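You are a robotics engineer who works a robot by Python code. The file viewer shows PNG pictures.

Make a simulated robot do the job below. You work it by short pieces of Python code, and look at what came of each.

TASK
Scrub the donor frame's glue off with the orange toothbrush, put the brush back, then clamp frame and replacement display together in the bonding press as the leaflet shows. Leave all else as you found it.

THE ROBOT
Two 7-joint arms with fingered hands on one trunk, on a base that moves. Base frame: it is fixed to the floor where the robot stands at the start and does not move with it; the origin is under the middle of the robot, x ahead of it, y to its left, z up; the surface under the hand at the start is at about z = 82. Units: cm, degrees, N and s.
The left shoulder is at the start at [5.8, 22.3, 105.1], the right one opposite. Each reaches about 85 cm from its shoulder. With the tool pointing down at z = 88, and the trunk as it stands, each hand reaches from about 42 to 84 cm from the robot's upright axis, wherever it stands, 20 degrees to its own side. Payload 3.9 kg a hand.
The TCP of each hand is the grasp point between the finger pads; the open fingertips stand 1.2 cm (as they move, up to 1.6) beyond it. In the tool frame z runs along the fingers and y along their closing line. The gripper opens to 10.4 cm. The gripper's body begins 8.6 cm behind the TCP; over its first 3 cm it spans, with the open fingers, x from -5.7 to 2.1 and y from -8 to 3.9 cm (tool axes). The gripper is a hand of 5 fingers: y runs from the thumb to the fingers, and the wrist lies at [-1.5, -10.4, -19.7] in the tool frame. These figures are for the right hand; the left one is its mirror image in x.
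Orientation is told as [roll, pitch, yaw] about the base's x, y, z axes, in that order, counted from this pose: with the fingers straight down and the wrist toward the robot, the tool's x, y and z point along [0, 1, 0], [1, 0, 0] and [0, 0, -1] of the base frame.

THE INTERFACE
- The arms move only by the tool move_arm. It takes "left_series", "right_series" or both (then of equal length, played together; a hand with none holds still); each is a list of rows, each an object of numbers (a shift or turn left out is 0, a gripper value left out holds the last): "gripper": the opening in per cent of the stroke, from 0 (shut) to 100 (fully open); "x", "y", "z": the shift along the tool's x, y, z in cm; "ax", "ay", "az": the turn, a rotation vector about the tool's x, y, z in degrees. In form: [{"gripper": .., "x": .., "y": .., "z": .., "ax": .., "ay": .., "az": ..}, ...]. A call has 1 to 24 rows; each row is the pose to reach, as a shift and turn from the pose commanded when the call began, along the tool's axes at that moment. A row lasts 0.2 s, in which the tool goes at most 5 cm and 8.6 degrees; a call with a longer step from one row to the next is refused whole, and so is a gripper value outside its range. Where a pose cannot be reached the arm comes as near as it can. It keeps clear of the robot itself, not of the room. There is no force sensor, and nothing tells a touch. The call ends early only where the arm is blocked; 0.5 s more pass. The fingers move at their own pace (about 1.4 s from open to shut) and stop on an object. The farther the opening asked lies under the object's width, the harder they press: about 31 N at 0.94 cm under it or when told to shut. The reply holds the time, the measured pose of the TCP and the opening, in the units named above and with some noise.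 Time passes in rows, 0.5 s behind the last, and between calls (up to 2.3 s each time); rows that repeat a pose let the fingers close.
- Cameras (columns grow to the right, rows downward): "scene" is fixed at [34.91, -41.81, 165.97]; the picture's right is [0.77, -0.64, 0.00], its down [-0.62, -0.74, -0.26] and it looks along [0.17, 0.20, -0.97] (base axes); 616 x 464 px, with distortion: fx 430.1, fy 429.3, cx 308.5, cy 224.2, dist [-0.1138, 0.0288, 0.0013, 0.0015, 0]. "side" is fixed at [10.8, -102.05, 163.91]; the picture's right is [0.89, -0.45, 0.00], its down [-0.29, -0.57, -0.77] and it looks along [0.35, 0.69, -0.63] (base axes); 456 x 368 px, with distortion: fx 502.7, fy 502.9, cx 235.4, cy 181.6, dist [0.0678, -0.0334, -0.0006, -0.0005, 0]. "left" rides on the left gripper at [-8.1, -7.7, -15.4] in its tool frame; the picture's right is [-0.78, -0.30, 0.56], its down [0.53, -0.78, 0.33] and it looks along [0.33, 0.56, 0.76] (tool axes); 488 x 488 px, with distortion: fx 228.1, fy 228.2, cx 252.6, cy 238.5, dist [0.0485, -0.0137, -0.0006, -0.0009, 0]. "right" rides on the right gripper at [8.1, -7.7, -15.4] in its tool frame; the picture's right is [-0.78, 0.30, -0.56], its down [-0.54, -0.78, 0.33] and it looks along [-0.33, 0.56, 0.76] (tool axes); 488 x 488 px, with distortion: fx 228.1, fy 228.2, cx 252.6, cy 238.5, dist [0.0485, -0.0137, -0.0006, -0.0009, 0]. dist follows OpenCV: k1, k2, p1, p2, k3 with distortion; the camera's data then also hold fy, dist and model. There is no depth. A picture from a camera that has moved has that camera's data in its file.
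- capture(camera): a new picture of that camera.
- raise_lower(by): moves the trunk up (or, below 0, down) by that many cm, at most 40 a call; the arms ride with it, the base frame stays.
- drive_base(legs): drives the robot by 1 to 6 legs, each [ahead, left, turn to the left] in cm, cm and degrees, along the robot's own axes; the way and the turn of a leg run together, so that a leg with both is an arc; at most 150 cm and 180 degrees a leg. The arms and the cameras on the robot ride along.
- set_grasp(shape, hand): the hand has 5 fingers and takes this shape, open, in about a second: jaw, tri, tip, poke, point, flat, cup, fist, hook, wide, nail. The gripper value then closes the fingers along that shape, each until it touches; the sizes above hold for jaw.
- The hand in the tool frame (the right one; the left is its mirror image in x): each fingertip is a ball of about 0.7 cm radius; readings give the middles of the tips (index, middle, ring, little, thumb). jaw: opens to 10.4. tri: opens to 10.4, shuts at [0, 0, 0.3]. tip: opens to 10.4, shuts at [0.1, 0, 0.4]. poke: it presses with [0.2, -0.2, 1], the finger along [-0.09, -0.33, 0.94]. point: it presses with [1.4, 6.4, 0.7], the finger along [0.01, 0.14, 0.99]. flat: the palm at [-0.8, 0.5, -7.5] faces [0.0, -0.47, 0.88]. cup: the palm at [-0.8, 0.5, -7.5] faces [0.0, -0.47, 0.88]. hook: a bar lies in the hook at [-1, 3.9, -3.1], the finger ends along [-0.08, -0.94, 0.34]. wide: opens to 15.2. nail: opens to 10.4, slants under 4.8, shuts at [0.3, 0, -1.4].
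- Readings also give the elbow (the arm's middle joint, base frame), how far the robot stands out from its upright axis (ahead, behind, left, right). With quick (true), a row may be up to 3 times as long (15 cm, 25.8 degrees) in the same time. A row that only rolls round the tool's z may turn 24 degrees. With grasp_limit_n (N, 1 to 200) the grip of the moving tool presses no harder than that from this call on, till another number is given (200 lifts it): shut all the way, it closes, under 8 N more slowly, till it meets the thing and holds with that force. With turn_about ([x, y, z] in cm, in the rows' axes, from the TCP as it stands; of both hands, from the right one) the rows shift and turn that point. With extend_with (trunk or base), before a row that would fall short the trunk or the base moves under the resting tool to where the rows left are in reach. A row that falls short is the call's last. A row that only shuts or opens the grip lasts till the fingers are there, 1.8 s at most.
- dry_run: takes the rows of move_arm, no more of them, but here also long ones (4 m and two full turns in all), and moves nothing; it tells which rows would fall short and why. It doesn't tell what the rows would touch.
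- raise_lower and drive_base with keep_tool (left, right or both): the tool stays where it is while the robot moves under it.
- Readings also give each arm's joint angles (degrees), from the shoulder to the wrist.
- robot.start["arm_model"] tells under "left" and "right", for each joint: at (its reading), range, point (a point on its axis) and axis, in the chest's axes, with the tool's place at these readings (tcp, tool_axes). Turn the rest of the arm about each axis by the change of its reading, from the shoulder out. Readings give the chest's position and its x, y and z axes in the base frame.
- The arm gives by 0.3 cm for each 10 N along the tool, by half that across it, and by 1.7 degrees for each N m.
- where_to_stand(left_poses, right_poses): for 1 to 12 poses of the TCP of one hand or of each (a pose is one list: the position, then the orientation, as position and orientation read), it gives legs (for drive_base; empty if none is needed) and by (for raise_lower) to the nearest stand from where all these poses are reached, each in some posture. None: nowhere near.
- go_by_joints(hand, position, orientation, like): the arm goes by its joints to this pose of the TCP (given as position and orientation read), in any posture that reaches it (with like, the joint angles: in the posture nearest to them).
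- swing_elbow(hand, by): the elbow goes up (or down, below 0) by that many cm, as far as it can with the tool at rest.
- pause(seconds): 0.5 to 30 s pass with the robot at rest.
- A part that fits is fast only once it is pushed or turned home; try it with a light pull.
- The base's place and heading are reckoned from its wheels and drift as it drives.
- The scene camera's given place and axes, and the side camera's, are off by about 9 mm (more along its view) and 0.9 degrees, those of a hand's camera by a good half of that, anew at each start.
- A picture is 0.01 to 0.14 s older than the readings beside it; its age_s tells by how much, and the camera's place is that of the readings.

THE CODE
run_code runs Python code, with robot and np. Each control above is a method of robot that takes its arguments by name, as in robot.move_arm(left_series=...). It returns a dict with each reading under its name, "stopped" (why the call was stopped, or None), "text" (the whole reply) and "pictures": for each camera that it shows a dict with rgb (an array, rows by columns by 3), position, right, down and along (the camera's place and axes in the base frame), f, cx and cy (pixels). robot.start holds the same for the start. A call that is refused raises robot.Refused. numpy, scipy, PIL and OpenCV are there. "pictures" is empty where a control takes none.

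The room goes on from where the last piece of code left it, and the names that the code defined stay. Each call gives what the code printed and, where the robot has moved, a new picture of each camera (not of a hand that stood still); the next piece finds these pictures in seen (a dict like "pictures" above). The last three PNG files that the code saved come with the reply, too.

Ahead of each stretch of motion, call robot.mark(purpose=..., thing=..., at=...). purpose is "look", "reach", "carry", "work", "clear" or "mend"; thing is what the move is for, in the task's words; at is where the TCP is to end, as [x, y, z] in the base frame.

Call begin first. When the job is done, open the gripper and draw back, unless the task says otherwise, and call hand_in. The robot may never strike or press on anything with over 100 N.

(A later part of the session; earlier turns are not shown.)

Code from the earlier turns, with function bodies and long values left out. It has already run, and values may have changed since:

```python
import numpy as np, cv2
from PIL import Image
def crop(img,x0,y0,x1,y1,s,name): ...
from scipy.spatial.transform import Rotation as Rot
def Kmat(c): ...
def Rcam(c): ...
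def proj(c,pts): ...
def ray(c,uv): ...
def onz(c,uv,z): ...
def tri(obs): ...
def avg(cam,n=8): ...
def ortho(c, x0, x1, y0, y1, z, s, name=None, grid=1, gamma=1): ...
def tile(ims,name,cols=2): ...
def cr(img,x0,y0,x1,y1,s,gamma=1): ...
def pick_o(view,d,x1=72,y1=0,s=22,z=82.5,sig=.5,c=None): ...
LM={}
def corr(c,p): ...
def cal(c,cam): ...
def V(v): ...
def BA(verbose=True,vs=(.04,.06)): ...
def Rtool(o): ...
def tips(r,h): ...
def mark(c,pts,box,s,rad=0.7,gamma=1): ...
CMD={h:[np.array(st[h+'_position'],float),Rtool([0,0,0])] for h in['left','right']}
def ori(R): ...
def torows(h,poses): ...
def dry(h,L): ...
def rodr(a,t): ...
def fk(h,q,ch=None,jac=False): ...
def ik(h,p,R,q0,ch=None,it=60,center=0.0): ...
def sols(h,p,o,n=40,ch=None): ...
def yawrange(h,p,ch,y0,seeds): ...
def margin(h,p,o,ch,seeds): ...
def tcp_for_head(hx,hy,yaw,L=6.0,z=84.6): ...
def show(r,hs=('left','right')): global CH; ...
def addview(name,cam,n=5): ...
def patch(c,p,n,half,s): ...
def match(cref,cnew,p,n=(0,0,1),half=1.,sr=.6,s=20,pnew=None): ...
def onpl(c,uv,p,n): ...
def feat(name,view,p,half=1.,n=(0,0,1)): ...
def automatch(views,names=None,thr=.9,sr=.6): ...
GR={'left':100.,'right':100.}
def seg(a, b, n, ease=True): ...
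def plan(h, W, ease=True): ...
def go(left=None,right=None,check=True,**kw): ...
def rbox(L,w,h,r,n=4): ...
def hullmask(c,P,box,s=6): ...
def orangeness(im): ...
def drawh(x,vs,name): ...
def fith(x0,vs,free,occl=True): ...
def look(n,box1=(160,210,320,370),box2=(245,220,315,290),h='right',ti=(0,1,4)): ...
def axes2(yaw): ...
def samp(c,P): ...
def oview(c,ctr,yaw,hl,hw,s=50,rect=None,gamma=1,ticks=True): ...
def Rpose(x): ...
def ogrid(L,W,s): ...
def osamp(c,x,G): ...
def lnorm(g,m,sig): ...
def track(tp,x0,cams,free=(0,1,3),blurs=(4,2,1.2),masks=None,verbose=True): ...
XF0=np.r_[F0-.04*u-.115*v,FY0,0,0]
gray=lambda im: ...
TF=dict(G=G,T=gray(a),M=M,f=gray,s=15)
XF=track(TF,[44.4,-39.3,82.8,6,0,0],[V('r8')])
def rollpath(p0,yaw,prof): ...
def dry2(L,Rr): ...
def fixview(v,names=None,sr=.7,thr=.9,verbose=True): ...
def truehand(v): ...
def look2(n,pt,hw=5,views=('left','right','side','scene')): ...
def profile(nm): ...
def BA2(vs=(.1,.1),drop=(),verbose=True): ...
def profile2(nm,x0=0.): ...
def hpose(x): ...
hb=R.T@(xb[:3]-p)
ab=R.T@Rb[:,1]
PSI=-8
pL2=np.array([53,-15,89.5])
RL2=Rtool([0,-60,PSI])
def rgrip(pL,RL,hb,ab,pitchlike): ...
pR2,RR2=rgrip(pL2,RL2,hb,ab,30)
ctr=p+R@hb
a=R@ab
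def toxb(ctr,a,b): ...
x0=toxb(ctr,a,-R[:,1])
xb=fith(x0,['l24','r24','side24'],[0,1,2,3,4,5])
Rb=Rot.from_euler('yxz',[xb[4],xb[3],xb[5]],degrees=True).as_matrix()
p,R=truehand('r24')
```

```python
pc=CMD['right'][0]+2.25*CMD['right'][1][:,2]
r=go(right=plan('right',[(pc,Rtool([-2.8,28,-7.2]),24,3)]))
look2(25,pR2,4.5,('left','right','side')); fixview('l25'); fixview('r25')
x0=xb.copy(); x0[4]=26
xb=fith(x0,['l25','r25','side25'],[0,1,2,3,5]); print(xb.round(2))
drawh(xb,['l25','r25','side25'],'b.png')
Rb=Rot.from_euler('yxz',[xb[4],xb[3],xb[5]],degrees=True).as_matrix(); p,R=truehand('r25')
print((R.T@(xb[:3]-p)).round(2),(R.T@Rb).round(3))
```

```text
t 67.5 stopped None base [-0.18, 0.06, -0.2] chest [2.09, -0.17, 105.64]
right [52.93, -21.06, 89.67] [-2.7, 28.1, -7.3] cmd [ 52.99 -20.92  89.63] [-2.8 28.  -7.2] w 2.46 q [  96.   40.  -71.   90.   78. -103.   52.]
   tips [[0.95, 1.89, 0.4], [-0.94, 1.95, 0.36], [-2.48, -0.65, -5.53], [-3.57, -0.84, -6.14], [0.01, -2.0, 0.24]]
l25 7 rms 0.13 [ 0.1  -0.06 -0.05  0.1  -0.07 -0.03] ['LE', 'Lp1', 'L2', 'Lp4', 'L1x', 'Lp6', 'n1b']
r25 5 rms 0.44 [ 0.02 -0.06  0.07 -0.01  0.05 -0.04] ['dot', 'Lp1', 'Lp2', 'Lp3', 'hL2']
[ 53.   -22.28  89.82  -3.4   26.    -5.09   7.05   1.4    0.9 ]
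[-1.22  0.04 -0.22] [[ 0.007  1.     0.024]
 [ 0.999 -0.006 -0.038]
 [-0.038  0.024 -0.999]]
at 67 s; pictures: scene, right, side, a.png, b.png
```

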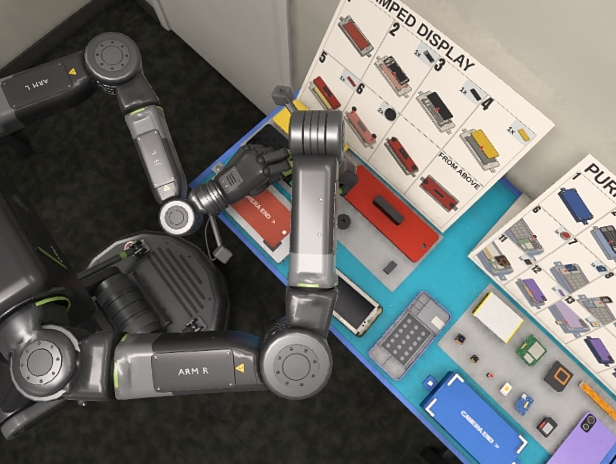

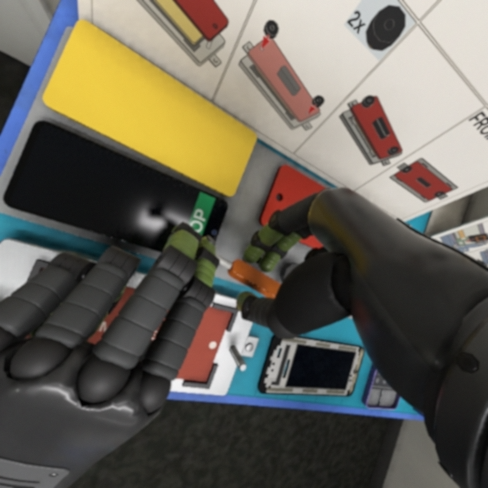

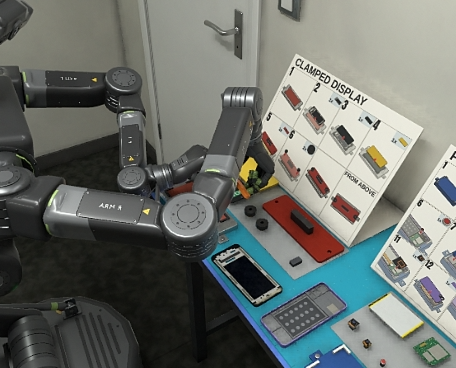

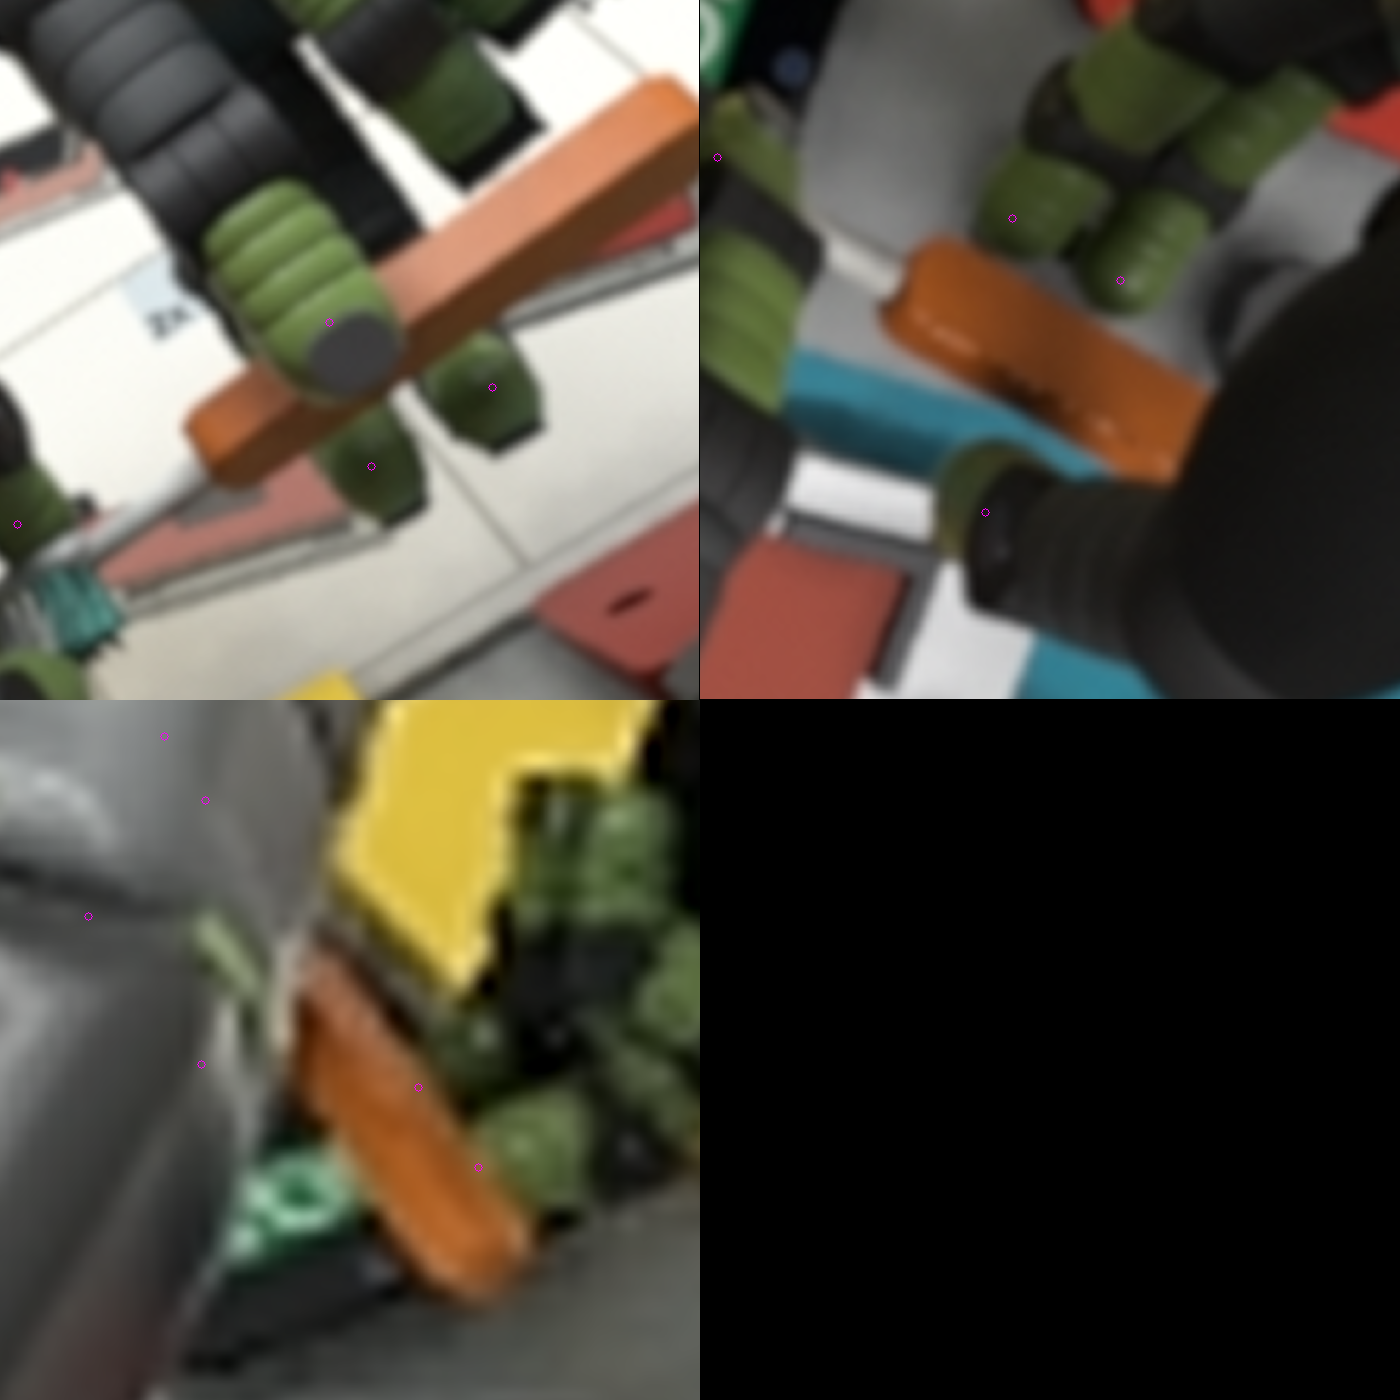

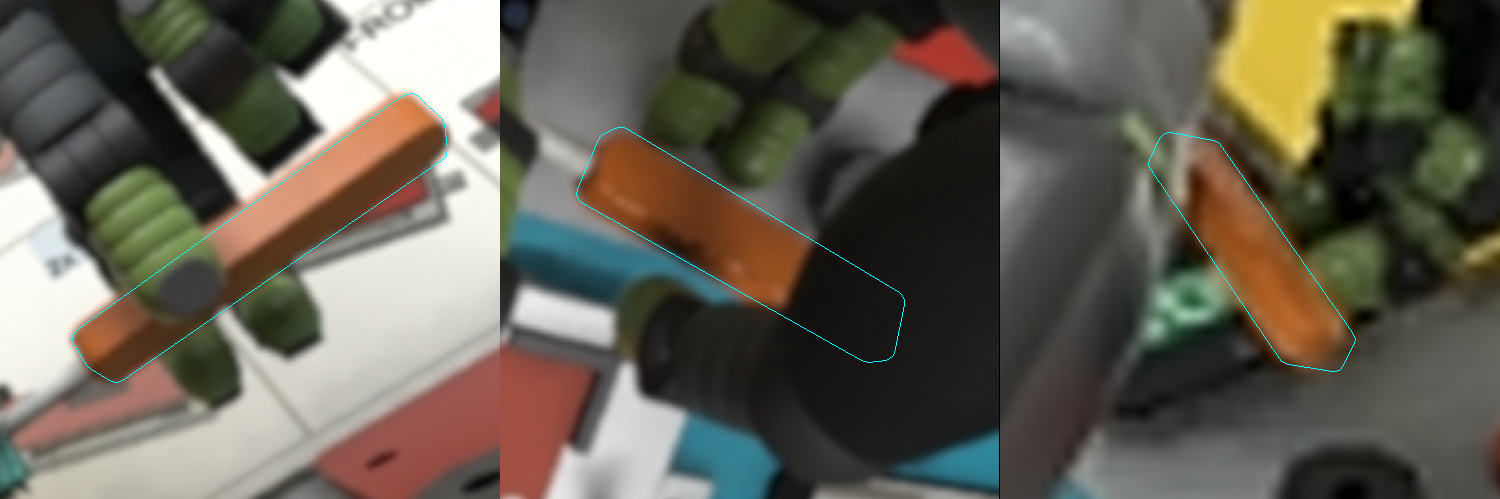

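```python
pc=CMD['right'][0]-.5*CMD['right'][1][:,2]
r=go(right=plan('right',[(pc,None,None,1),(None,None,None,2),(None,None,0,1),(None,None,0,1)]),grasp_limit_n=8)
look2(26,pR2,4.5,('left','right','side')); fixview('l26'); fixview('r26')
```

```text
t 69.8 stopped None base [-0.18, 0.06, -0.2] chest [2.1, -0.18, 105.64]
right [53.24, -20.98, 90.01] [-2.7, 28.2, -7.3] cmd [ 53.22 -20.93  90.07] [-2.8 28.  -7.2] w 0.93 q [  96.   40.  -71.   89.   78. -103.   52.]
   tips [[0.93, 1.02, 0.37], [-0.86, 0.88, 0.43], [-2.53, -0.72, -6.18], [-3.68, -0.84, -6.74], [0.08, -1.41, 0.29]]
l26 6 rms 0.10 [ 0.11 -0.06 -0.03  0.08 -0.06 -0.04] ['LE', 'Lp1', 'Lp4', 'L1x', 'Lp6', 'n1b']
r26 6 rms 1.07 [-0.17 -0.28 -0.13  0.08  0.03 -0.14] ['dot', 'Lp1', 'Lp2', 'Lp3', 'hL2', 'pp3']
at 70 s; pictures: scene, right, side, a.png
```

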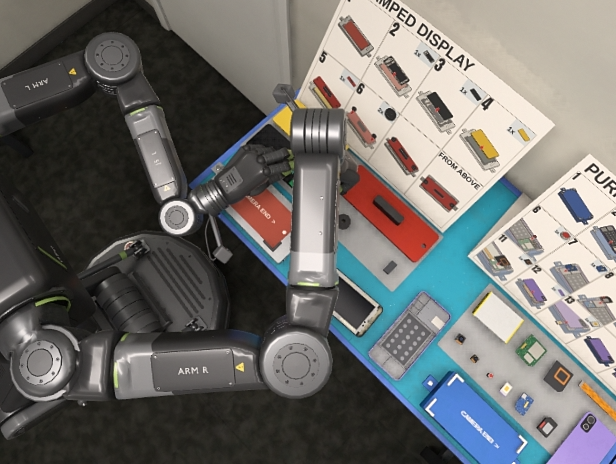

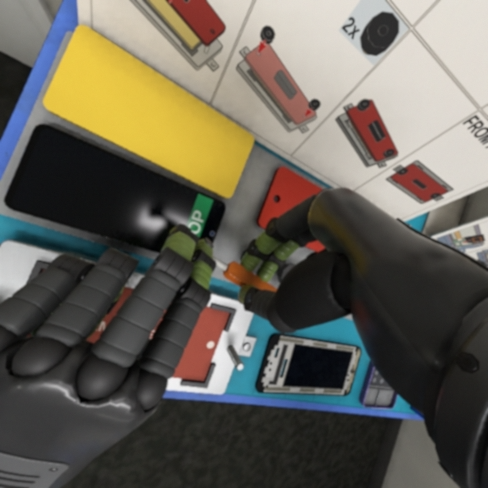

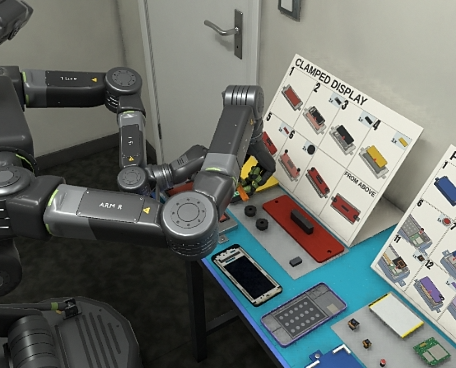

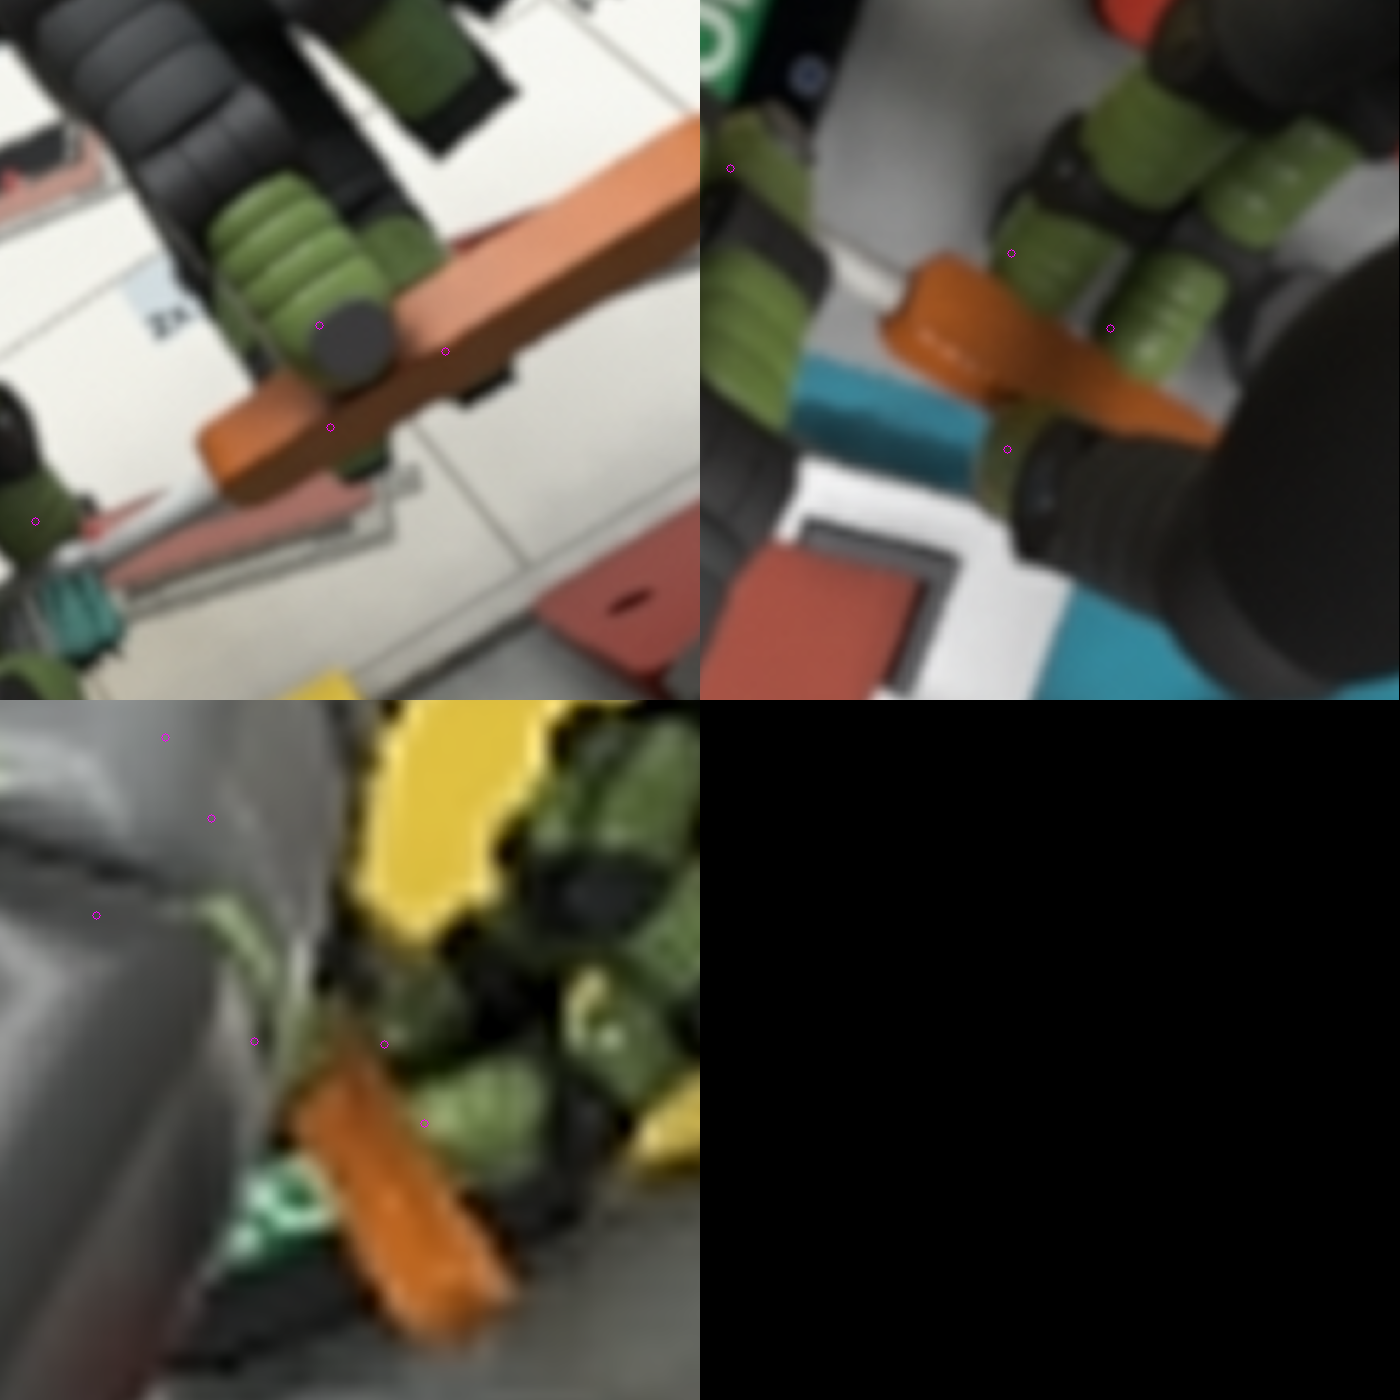

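```python
r=go(right=plan('right',[(None,None,22,1),(CMD['right'][0]+.55*CMD['right'][1][:,2],None,22,2),(None,None,None,1)]))
look2(27,pR2,4.5,('left','right'))
```

```text
t 71.8 stopped None base [-0.18, 0.06, -0.2] chest [2.1, -0.18, 105.64]
right [52.91, -20.9, 89.53] [-2.7, 28.1, -7.3] cmd [ 52.96 -20.92  89.58] [-2.8 28.  -7.2] w 2.08 q [  96.   40.  -71.   90.   78. -103.   52.]
   tips [[0.9, 1.79, 0.41], [-0.83, 1.9, 0.57], [-2.54, -0.67, -5.56], [-3.63, -0.83, -6.24], [-0.01, -1.91, 0.25]]
at 72 s; pictures: scene, right, side, a.png
```

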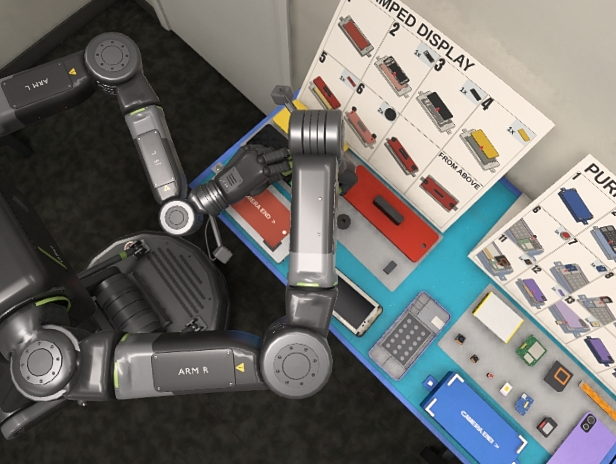

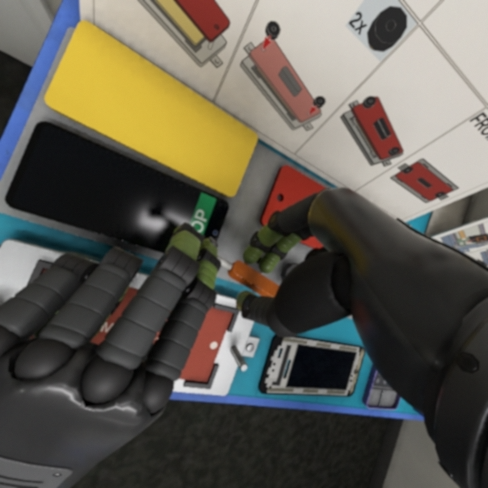

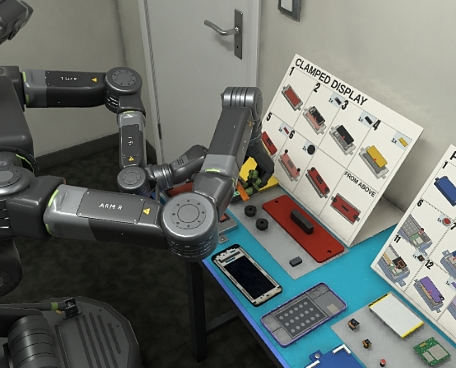

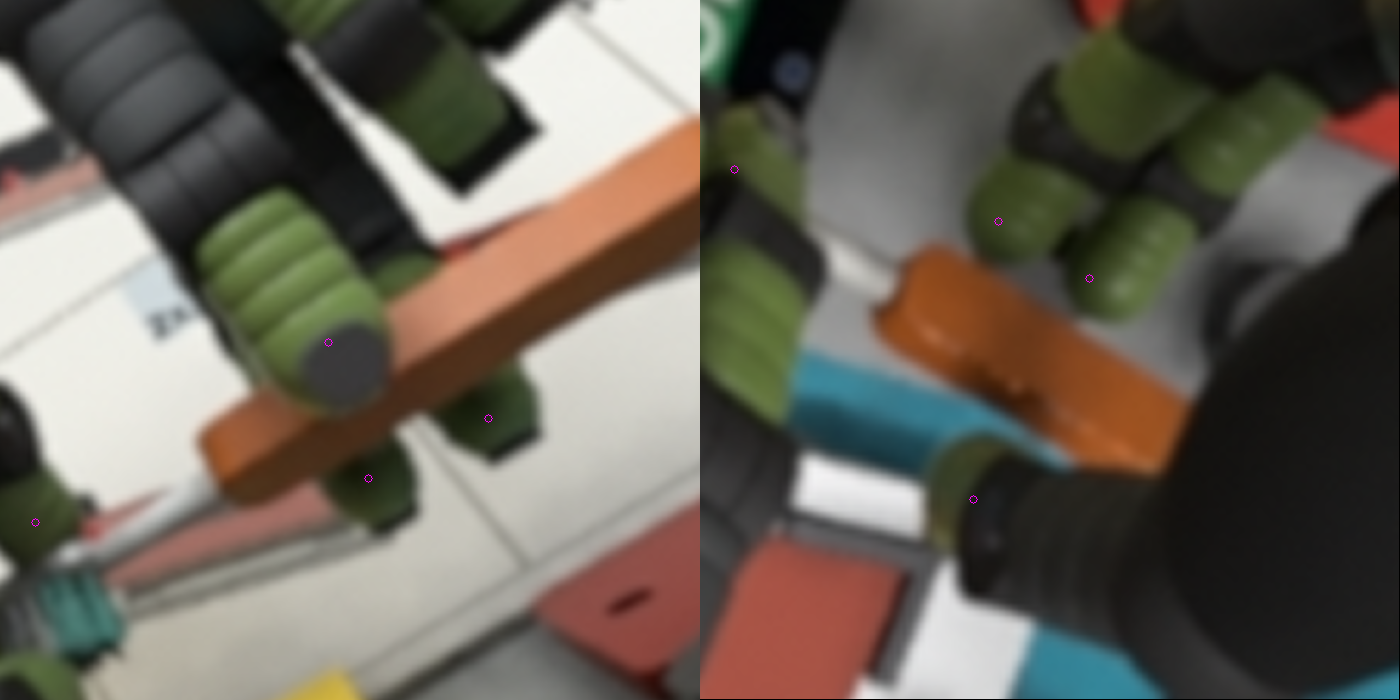

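```python
import inspect
print(CMD, GR)
print(pR2,pL2)
look2(28,pR2,4.5,('left','right'))
```

```text
{'left': [array([ 53. , -15. ,  89.5]), array([[ 0.1391731 ,  0.49513403,  0.8575973 ],
       [ 0.99026807, -0.06958655, -0.12052744],
       [ 0.        ,  0.8660254 , -0.5       ]])], 'right': [array([ 52.96476532, -20.92073082,  89.58428858]), array([[ 0.10243086,  0.87598529, -0.47133607],
       [ 0.99380459, -0.11066268,  0.01030557],
       [-0.04313179, -0.46947156, -0.88189347]])]} {'left': 0.0, 'right': 22.0}
[ 53.16440211 -20.92067381  89.93087133] [ 53.  -15.   89.5]
at 72 s; pictures: a.png
```

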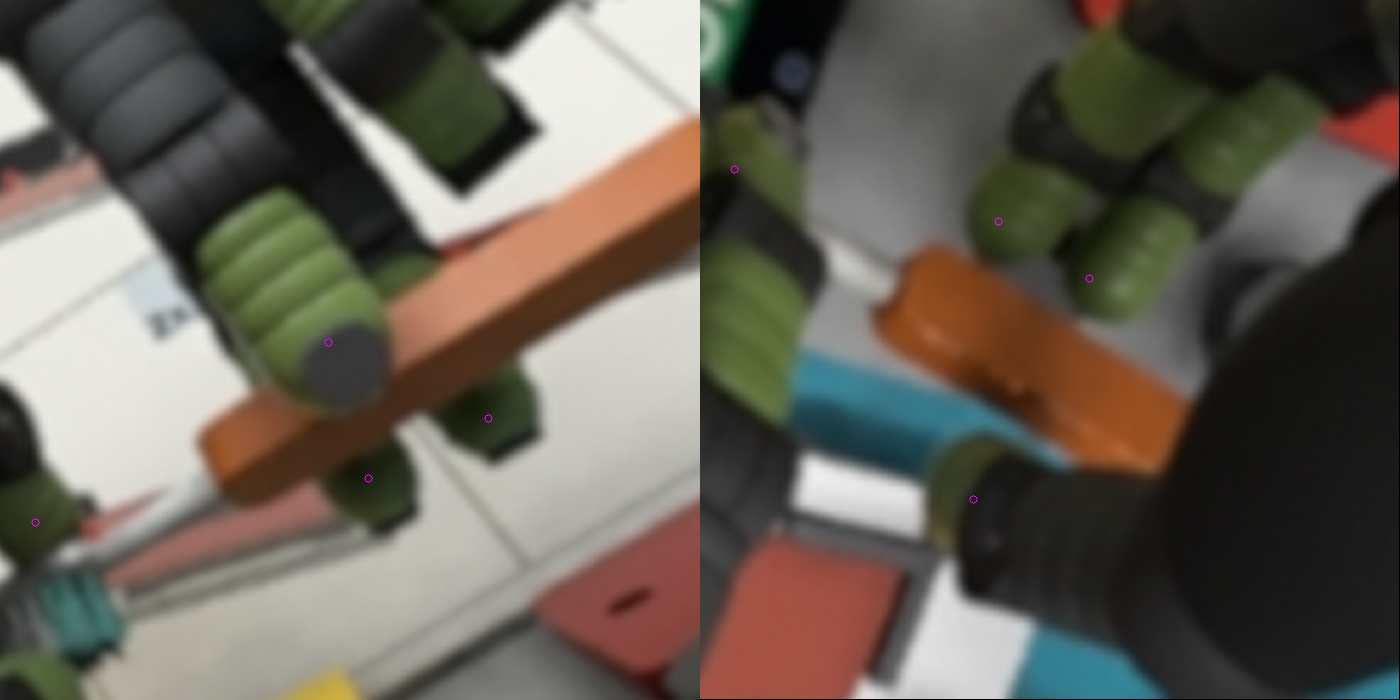

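```python
robot.mark(purpose='reach',thing='orange toothbrush',at=[53.0,-20.9,89.6])
r=go(right=plan('right',[(None,None,0,1),(None,None,0,1)]),grasp_limit_n=8)
look2(29,pR2,4.5,('left','right'))
```

```text
t 73.2 stopped None base [-0.18, 0.06, -0.2] chest [2.1, -0.17, 105.64]
right [52.91, -20.91, 89.54] [-2.7, 28.2, -7.3] cmd [ 52.96 -20.92  89.58] [-2.8 28.  -7.2] w 0.76 q [  96.   40.  -71.   90.   78. -103.   52.]
   tips [[0.91, 1.0, 0.43], [-0.79, 0.95, 0.41], [-2.39, -0.79, -6.02], [-3.6, -0.73, -6.41], [0.0, -1.39, 0.27]]
at 73 s; pictures: scene, right, side, a.png
```

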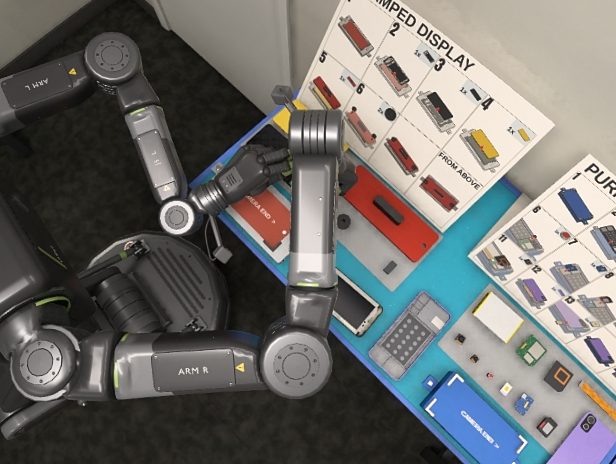

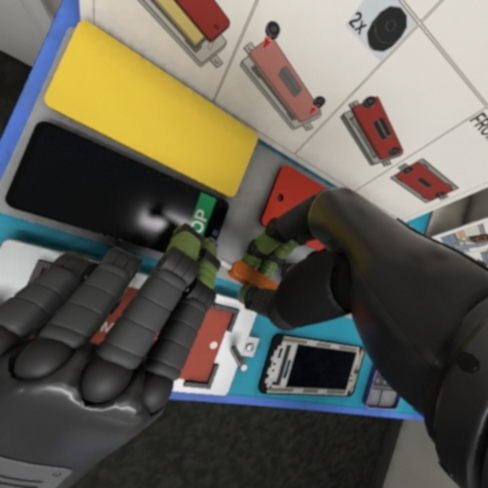

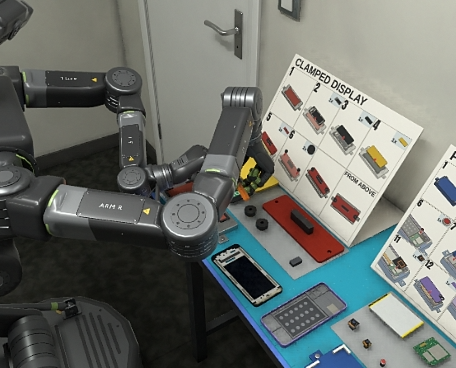

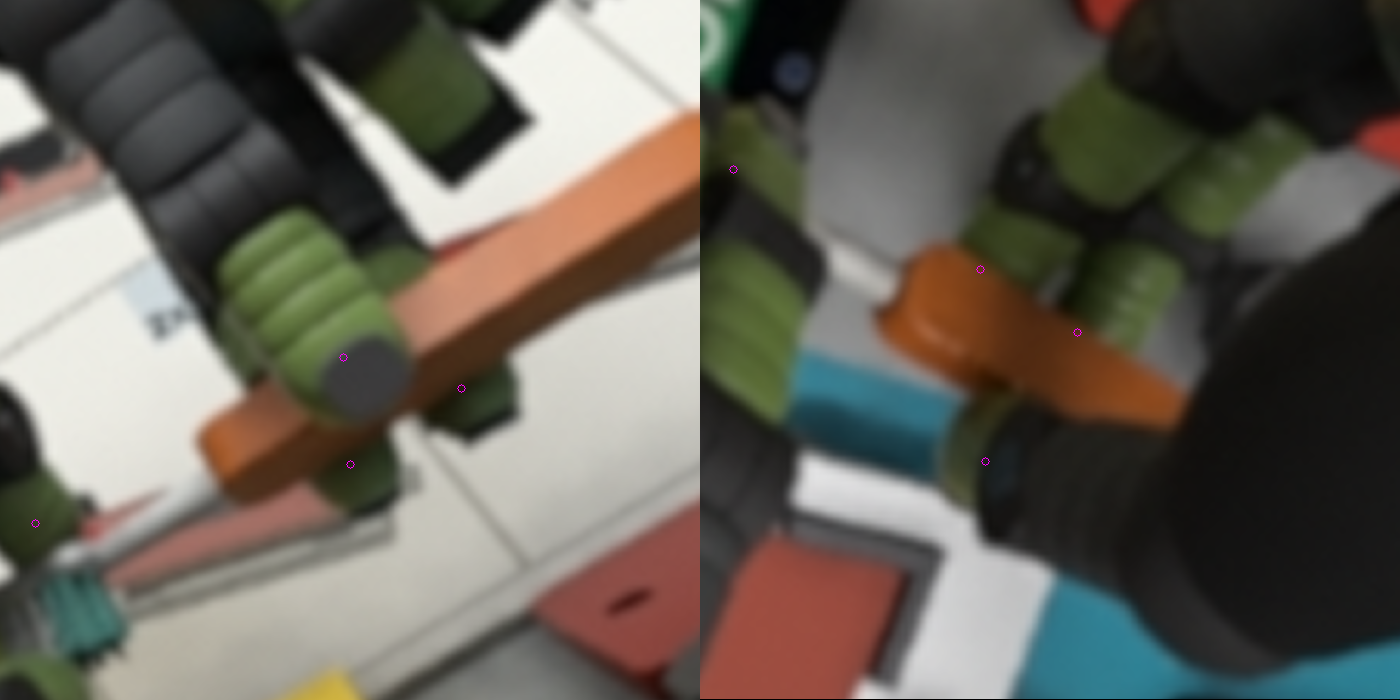

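```python
robot.mark(purpose='clear',thing='orange toothbrush',at=[50.5,-12.5,91.5])
r=go(left=plan('left',[(None,None,25,1),([50.5,-12.5,91.0],[0,-55,-12],30,4)]))
look2(30,pR2,7,('left','right'))
```

```text
t 75.6 stopped None base [-0.18, 0.06, -0.2] chest [2.04, -0.14, 105.76]
left [50.34, -12.32, 91.0] [-0.1, -55.0, -12.0] cmd [ 50.5 -12.5  91. ] [  0. -55. -12.] w 2.9 q [  92.    3. -106.  113.  -13. -100.  102.]
   tips [[-0.83, 2.26, 0.34], [0.76, 2.34, 0.39], [2.54, -0.73, -5.49], [3.75, -0.83, -6.17], [-0.05, -2.27, 0.32]]
at 76 s; pictures: scene, left, side, a.png
```

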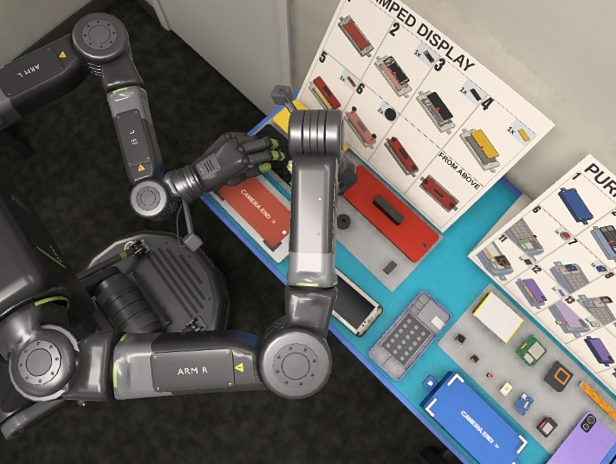

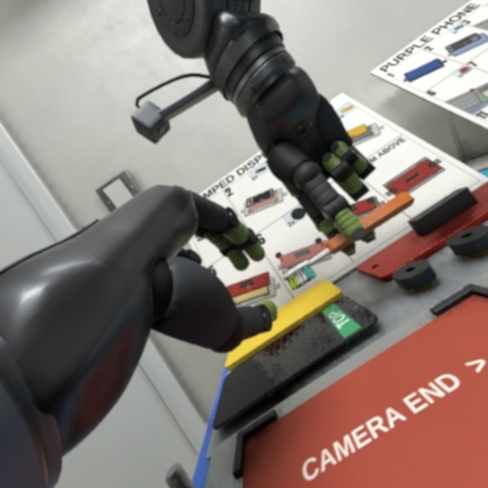

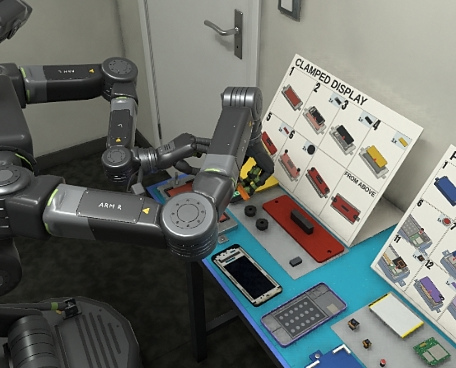

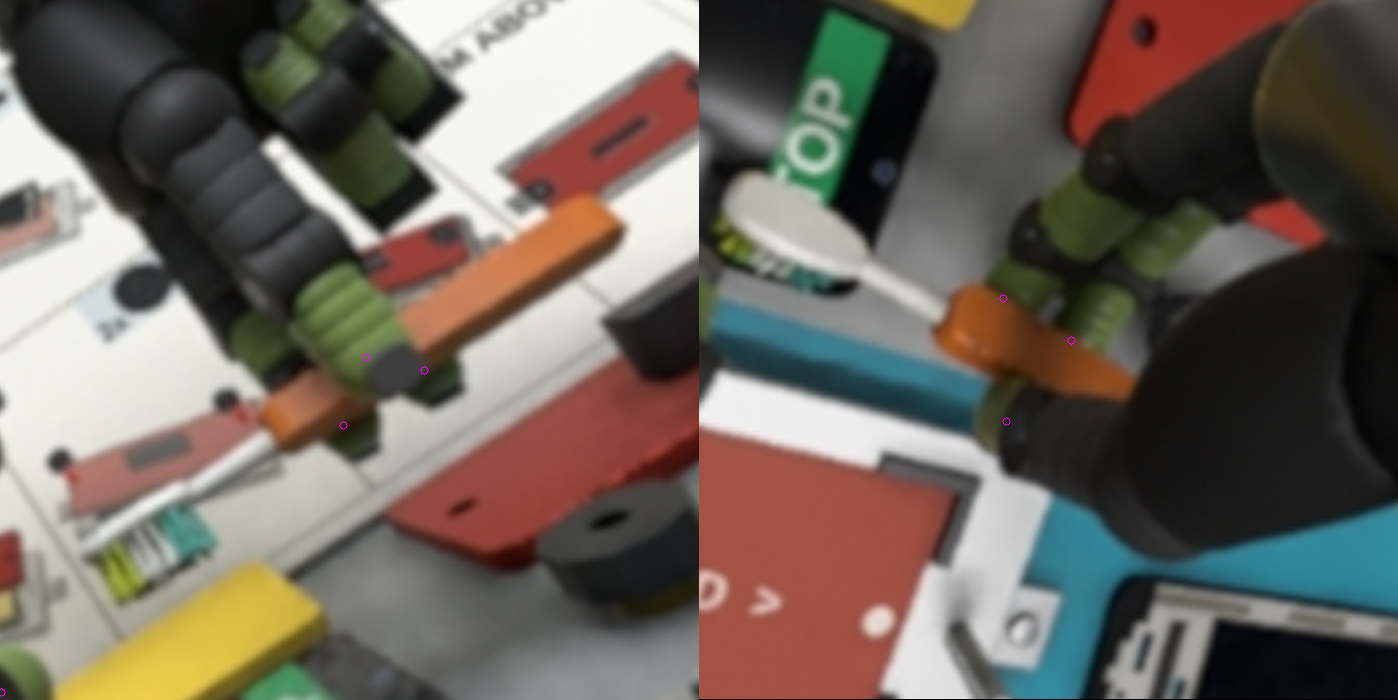

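```python
for v in ('l30','r30'): fixview(v)
print(truehand('r30')[0], ori(truehand('r30')[1])); print(truehand('l30')[0], ori(truehand('l30')[1]))
print(LM.keys())
a=cr(V('l30')['rgb'],275,180,425,300,9); b=cr(V('r30')['rgb'],170,225,320,325,9)
Image.fromarray(a).save('a.png'); Image.fromarray(b).save('b.png')
```

```text
l30 5 rms 0.16 [-0.08 -0.01 -0.11  0.06  0.02  0.08] ['LE', 'Lp1', 'L2', 'Lp6', 'n1b']
r30 6 rms 0.39 [ 0.   -0.13 -0.17 -0.04  0.01  0.04] ['dot', 'gt', 'Lp1', 'Lp2', 'Lp3', 'hL2']
[ 53.00956095 -20.76456509  89.67566654] [-2.66852376 28.18954732 -7.23472245]
[ 50.21945083 -12.26790495  91.03791925] [ -0.25519356 -54.99656662 -11.82216313]
dict_keys(['C', 'O', 'ddot', 'dot', 'fFL', 'fFR', 'fNL', 'fNR', 'gFL', 'gFR', 'gNL', 'gNR', 'gt', 'hL', 'hR', 'n1', 'n2', 'tabC', 'tabL', 'tabR', 'trayNL', 'trayNR', 'END', 'MER', 'slot1', 'slot2', 'fh', 'fh2', 'L6', 'L2x', 'L3', 'L4', 'LF', 'LE', 'Lp1', 'Lp2', 'Lp3', 'L2', 'L5', 'Lp4', 'Lp5', 'L1x', 'Lp6', 'Lp7', 'pp1', 'pp2', 'tabR2', 'hL2', 'n1b', 'n2b', 'hR2', 'pc1', 'pc2', 'prc', 'pp3', 'pp4', 'brNL'])
at 76 s; pictures: a.png, b.png
```

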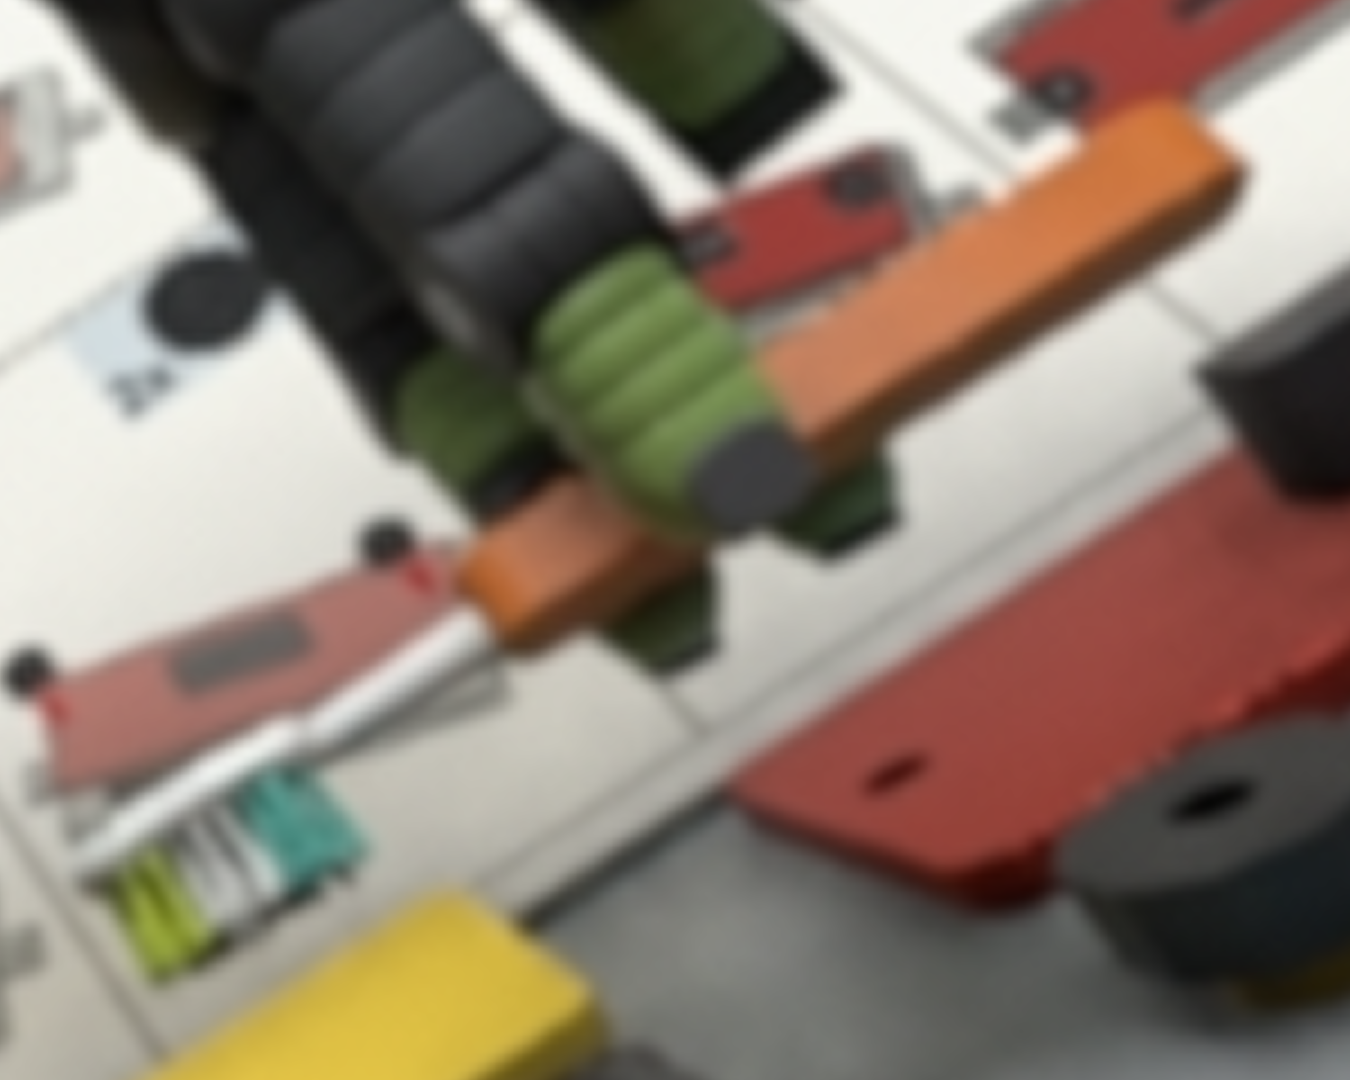

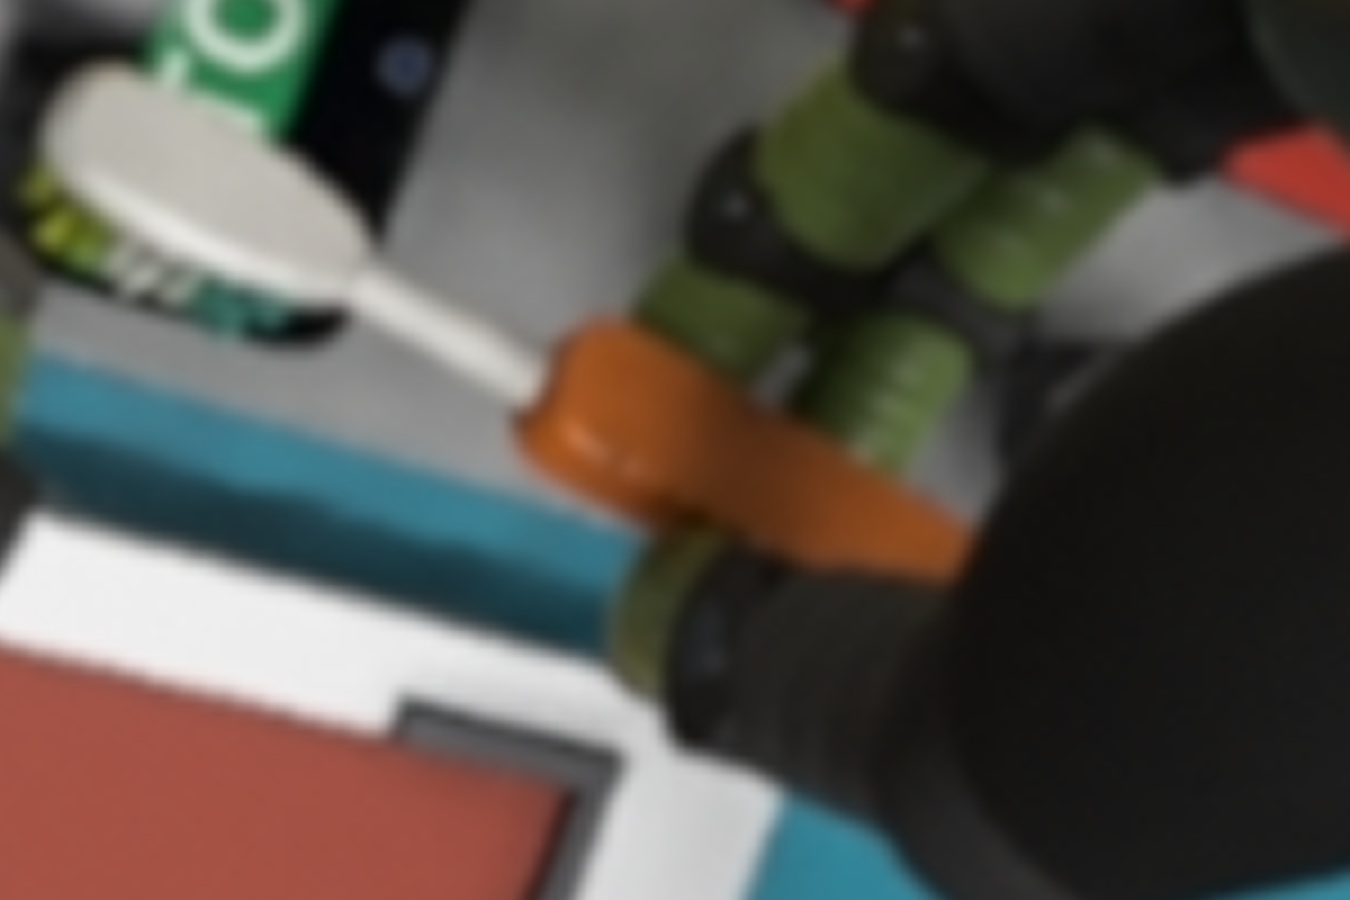

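```python
pR,RR=truehand('r30')
pairs={'neckhead':((300,738),(360,275)),'neckhandle':((478,615),(545,392)),'tip':((78,870),(62,108)),'yg':((160,978),(45,240)),'teal':((290,898),(235,335))}
for k,(a,b) in pairs.items():
    p,e=tri([(V('l30'),np.array(a)/9+[275,180]),(V('r30'),np.array(b)/9+[170,225])]); print(k,((p-pR)@RR).round(2),e)
# tail on the plane y_tool = -0.2
c=V('l30')
for k,a in {'tail':(1205,135),'br_rear':(365,855),'br_front':(165,978)}.items():
    d=ray(c,np.array(a)/9+[275,180])@RR; o=(c['position']-pR)@RR
    for y0 in (-.2,-.8): print(k,y0,(o+d*(y0-o[1])/d[1]).round(2))
print(XF)
XF1=track(TF,[45.15,-39.4,82.27,9.6,0,0],[V('r30')])
addview('side30','side',4); addview('scene30','scene',4)
tile([oview(V('r30'),XF1[:3],XF1[3],10,5,60,rect=(16.4,7.47)),oview(V('r1'),[*XF0[:2],82.27],XF0[3],10,5,60,rect=(16.4,7.47))],'a.png',1)
print(XF0)
```

```text
neckhead [ 4.04 -0.09  0.22] [array([ 0.6, -0.7]), array([-0.9, -0.4])]
neckhandle [ 2.07 -0.15  0.21] [array([ 0.3, -0.4]), array([-0.4, -0.2])]
tip [ 6.69 -0.19  0.14] [array([-0.4,  0.3]), array([0.6, 0.2])]
yg [ 6.28 -0.65  1.55] [array([ 0.9, -0.8]), array([-1.4, -0.4])]
teal [ 4.68 -0.6   1.52] [array([ 2.4, -2.4]), array([-3.5, -1.2])]
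tail -0.2 [-4.94 -0.2   0.24]
tail -0.8 [-4.73 -0.8   0.42]
br_rear -0.2 [ 4.21 -0.2   1.53]
br_rear -0.8 [ 4.15 -0.8   1.67]
br_front -0.2 [ 6.44 -0.2   1.48]
br_front -0.8 [ 6.31 -0.8   1.62]
[ 45.11221113 -39.40569241  82.8          9.63187195   0.           0.        ]
fit [ 45.1  -39.4   82.27   9.53   0.     0.  ] inlier [0.73]
[ 46.59836537 -39.16452126  82.8         16.6          0.           0.        ]
at 76 s; pictures: a.png
```

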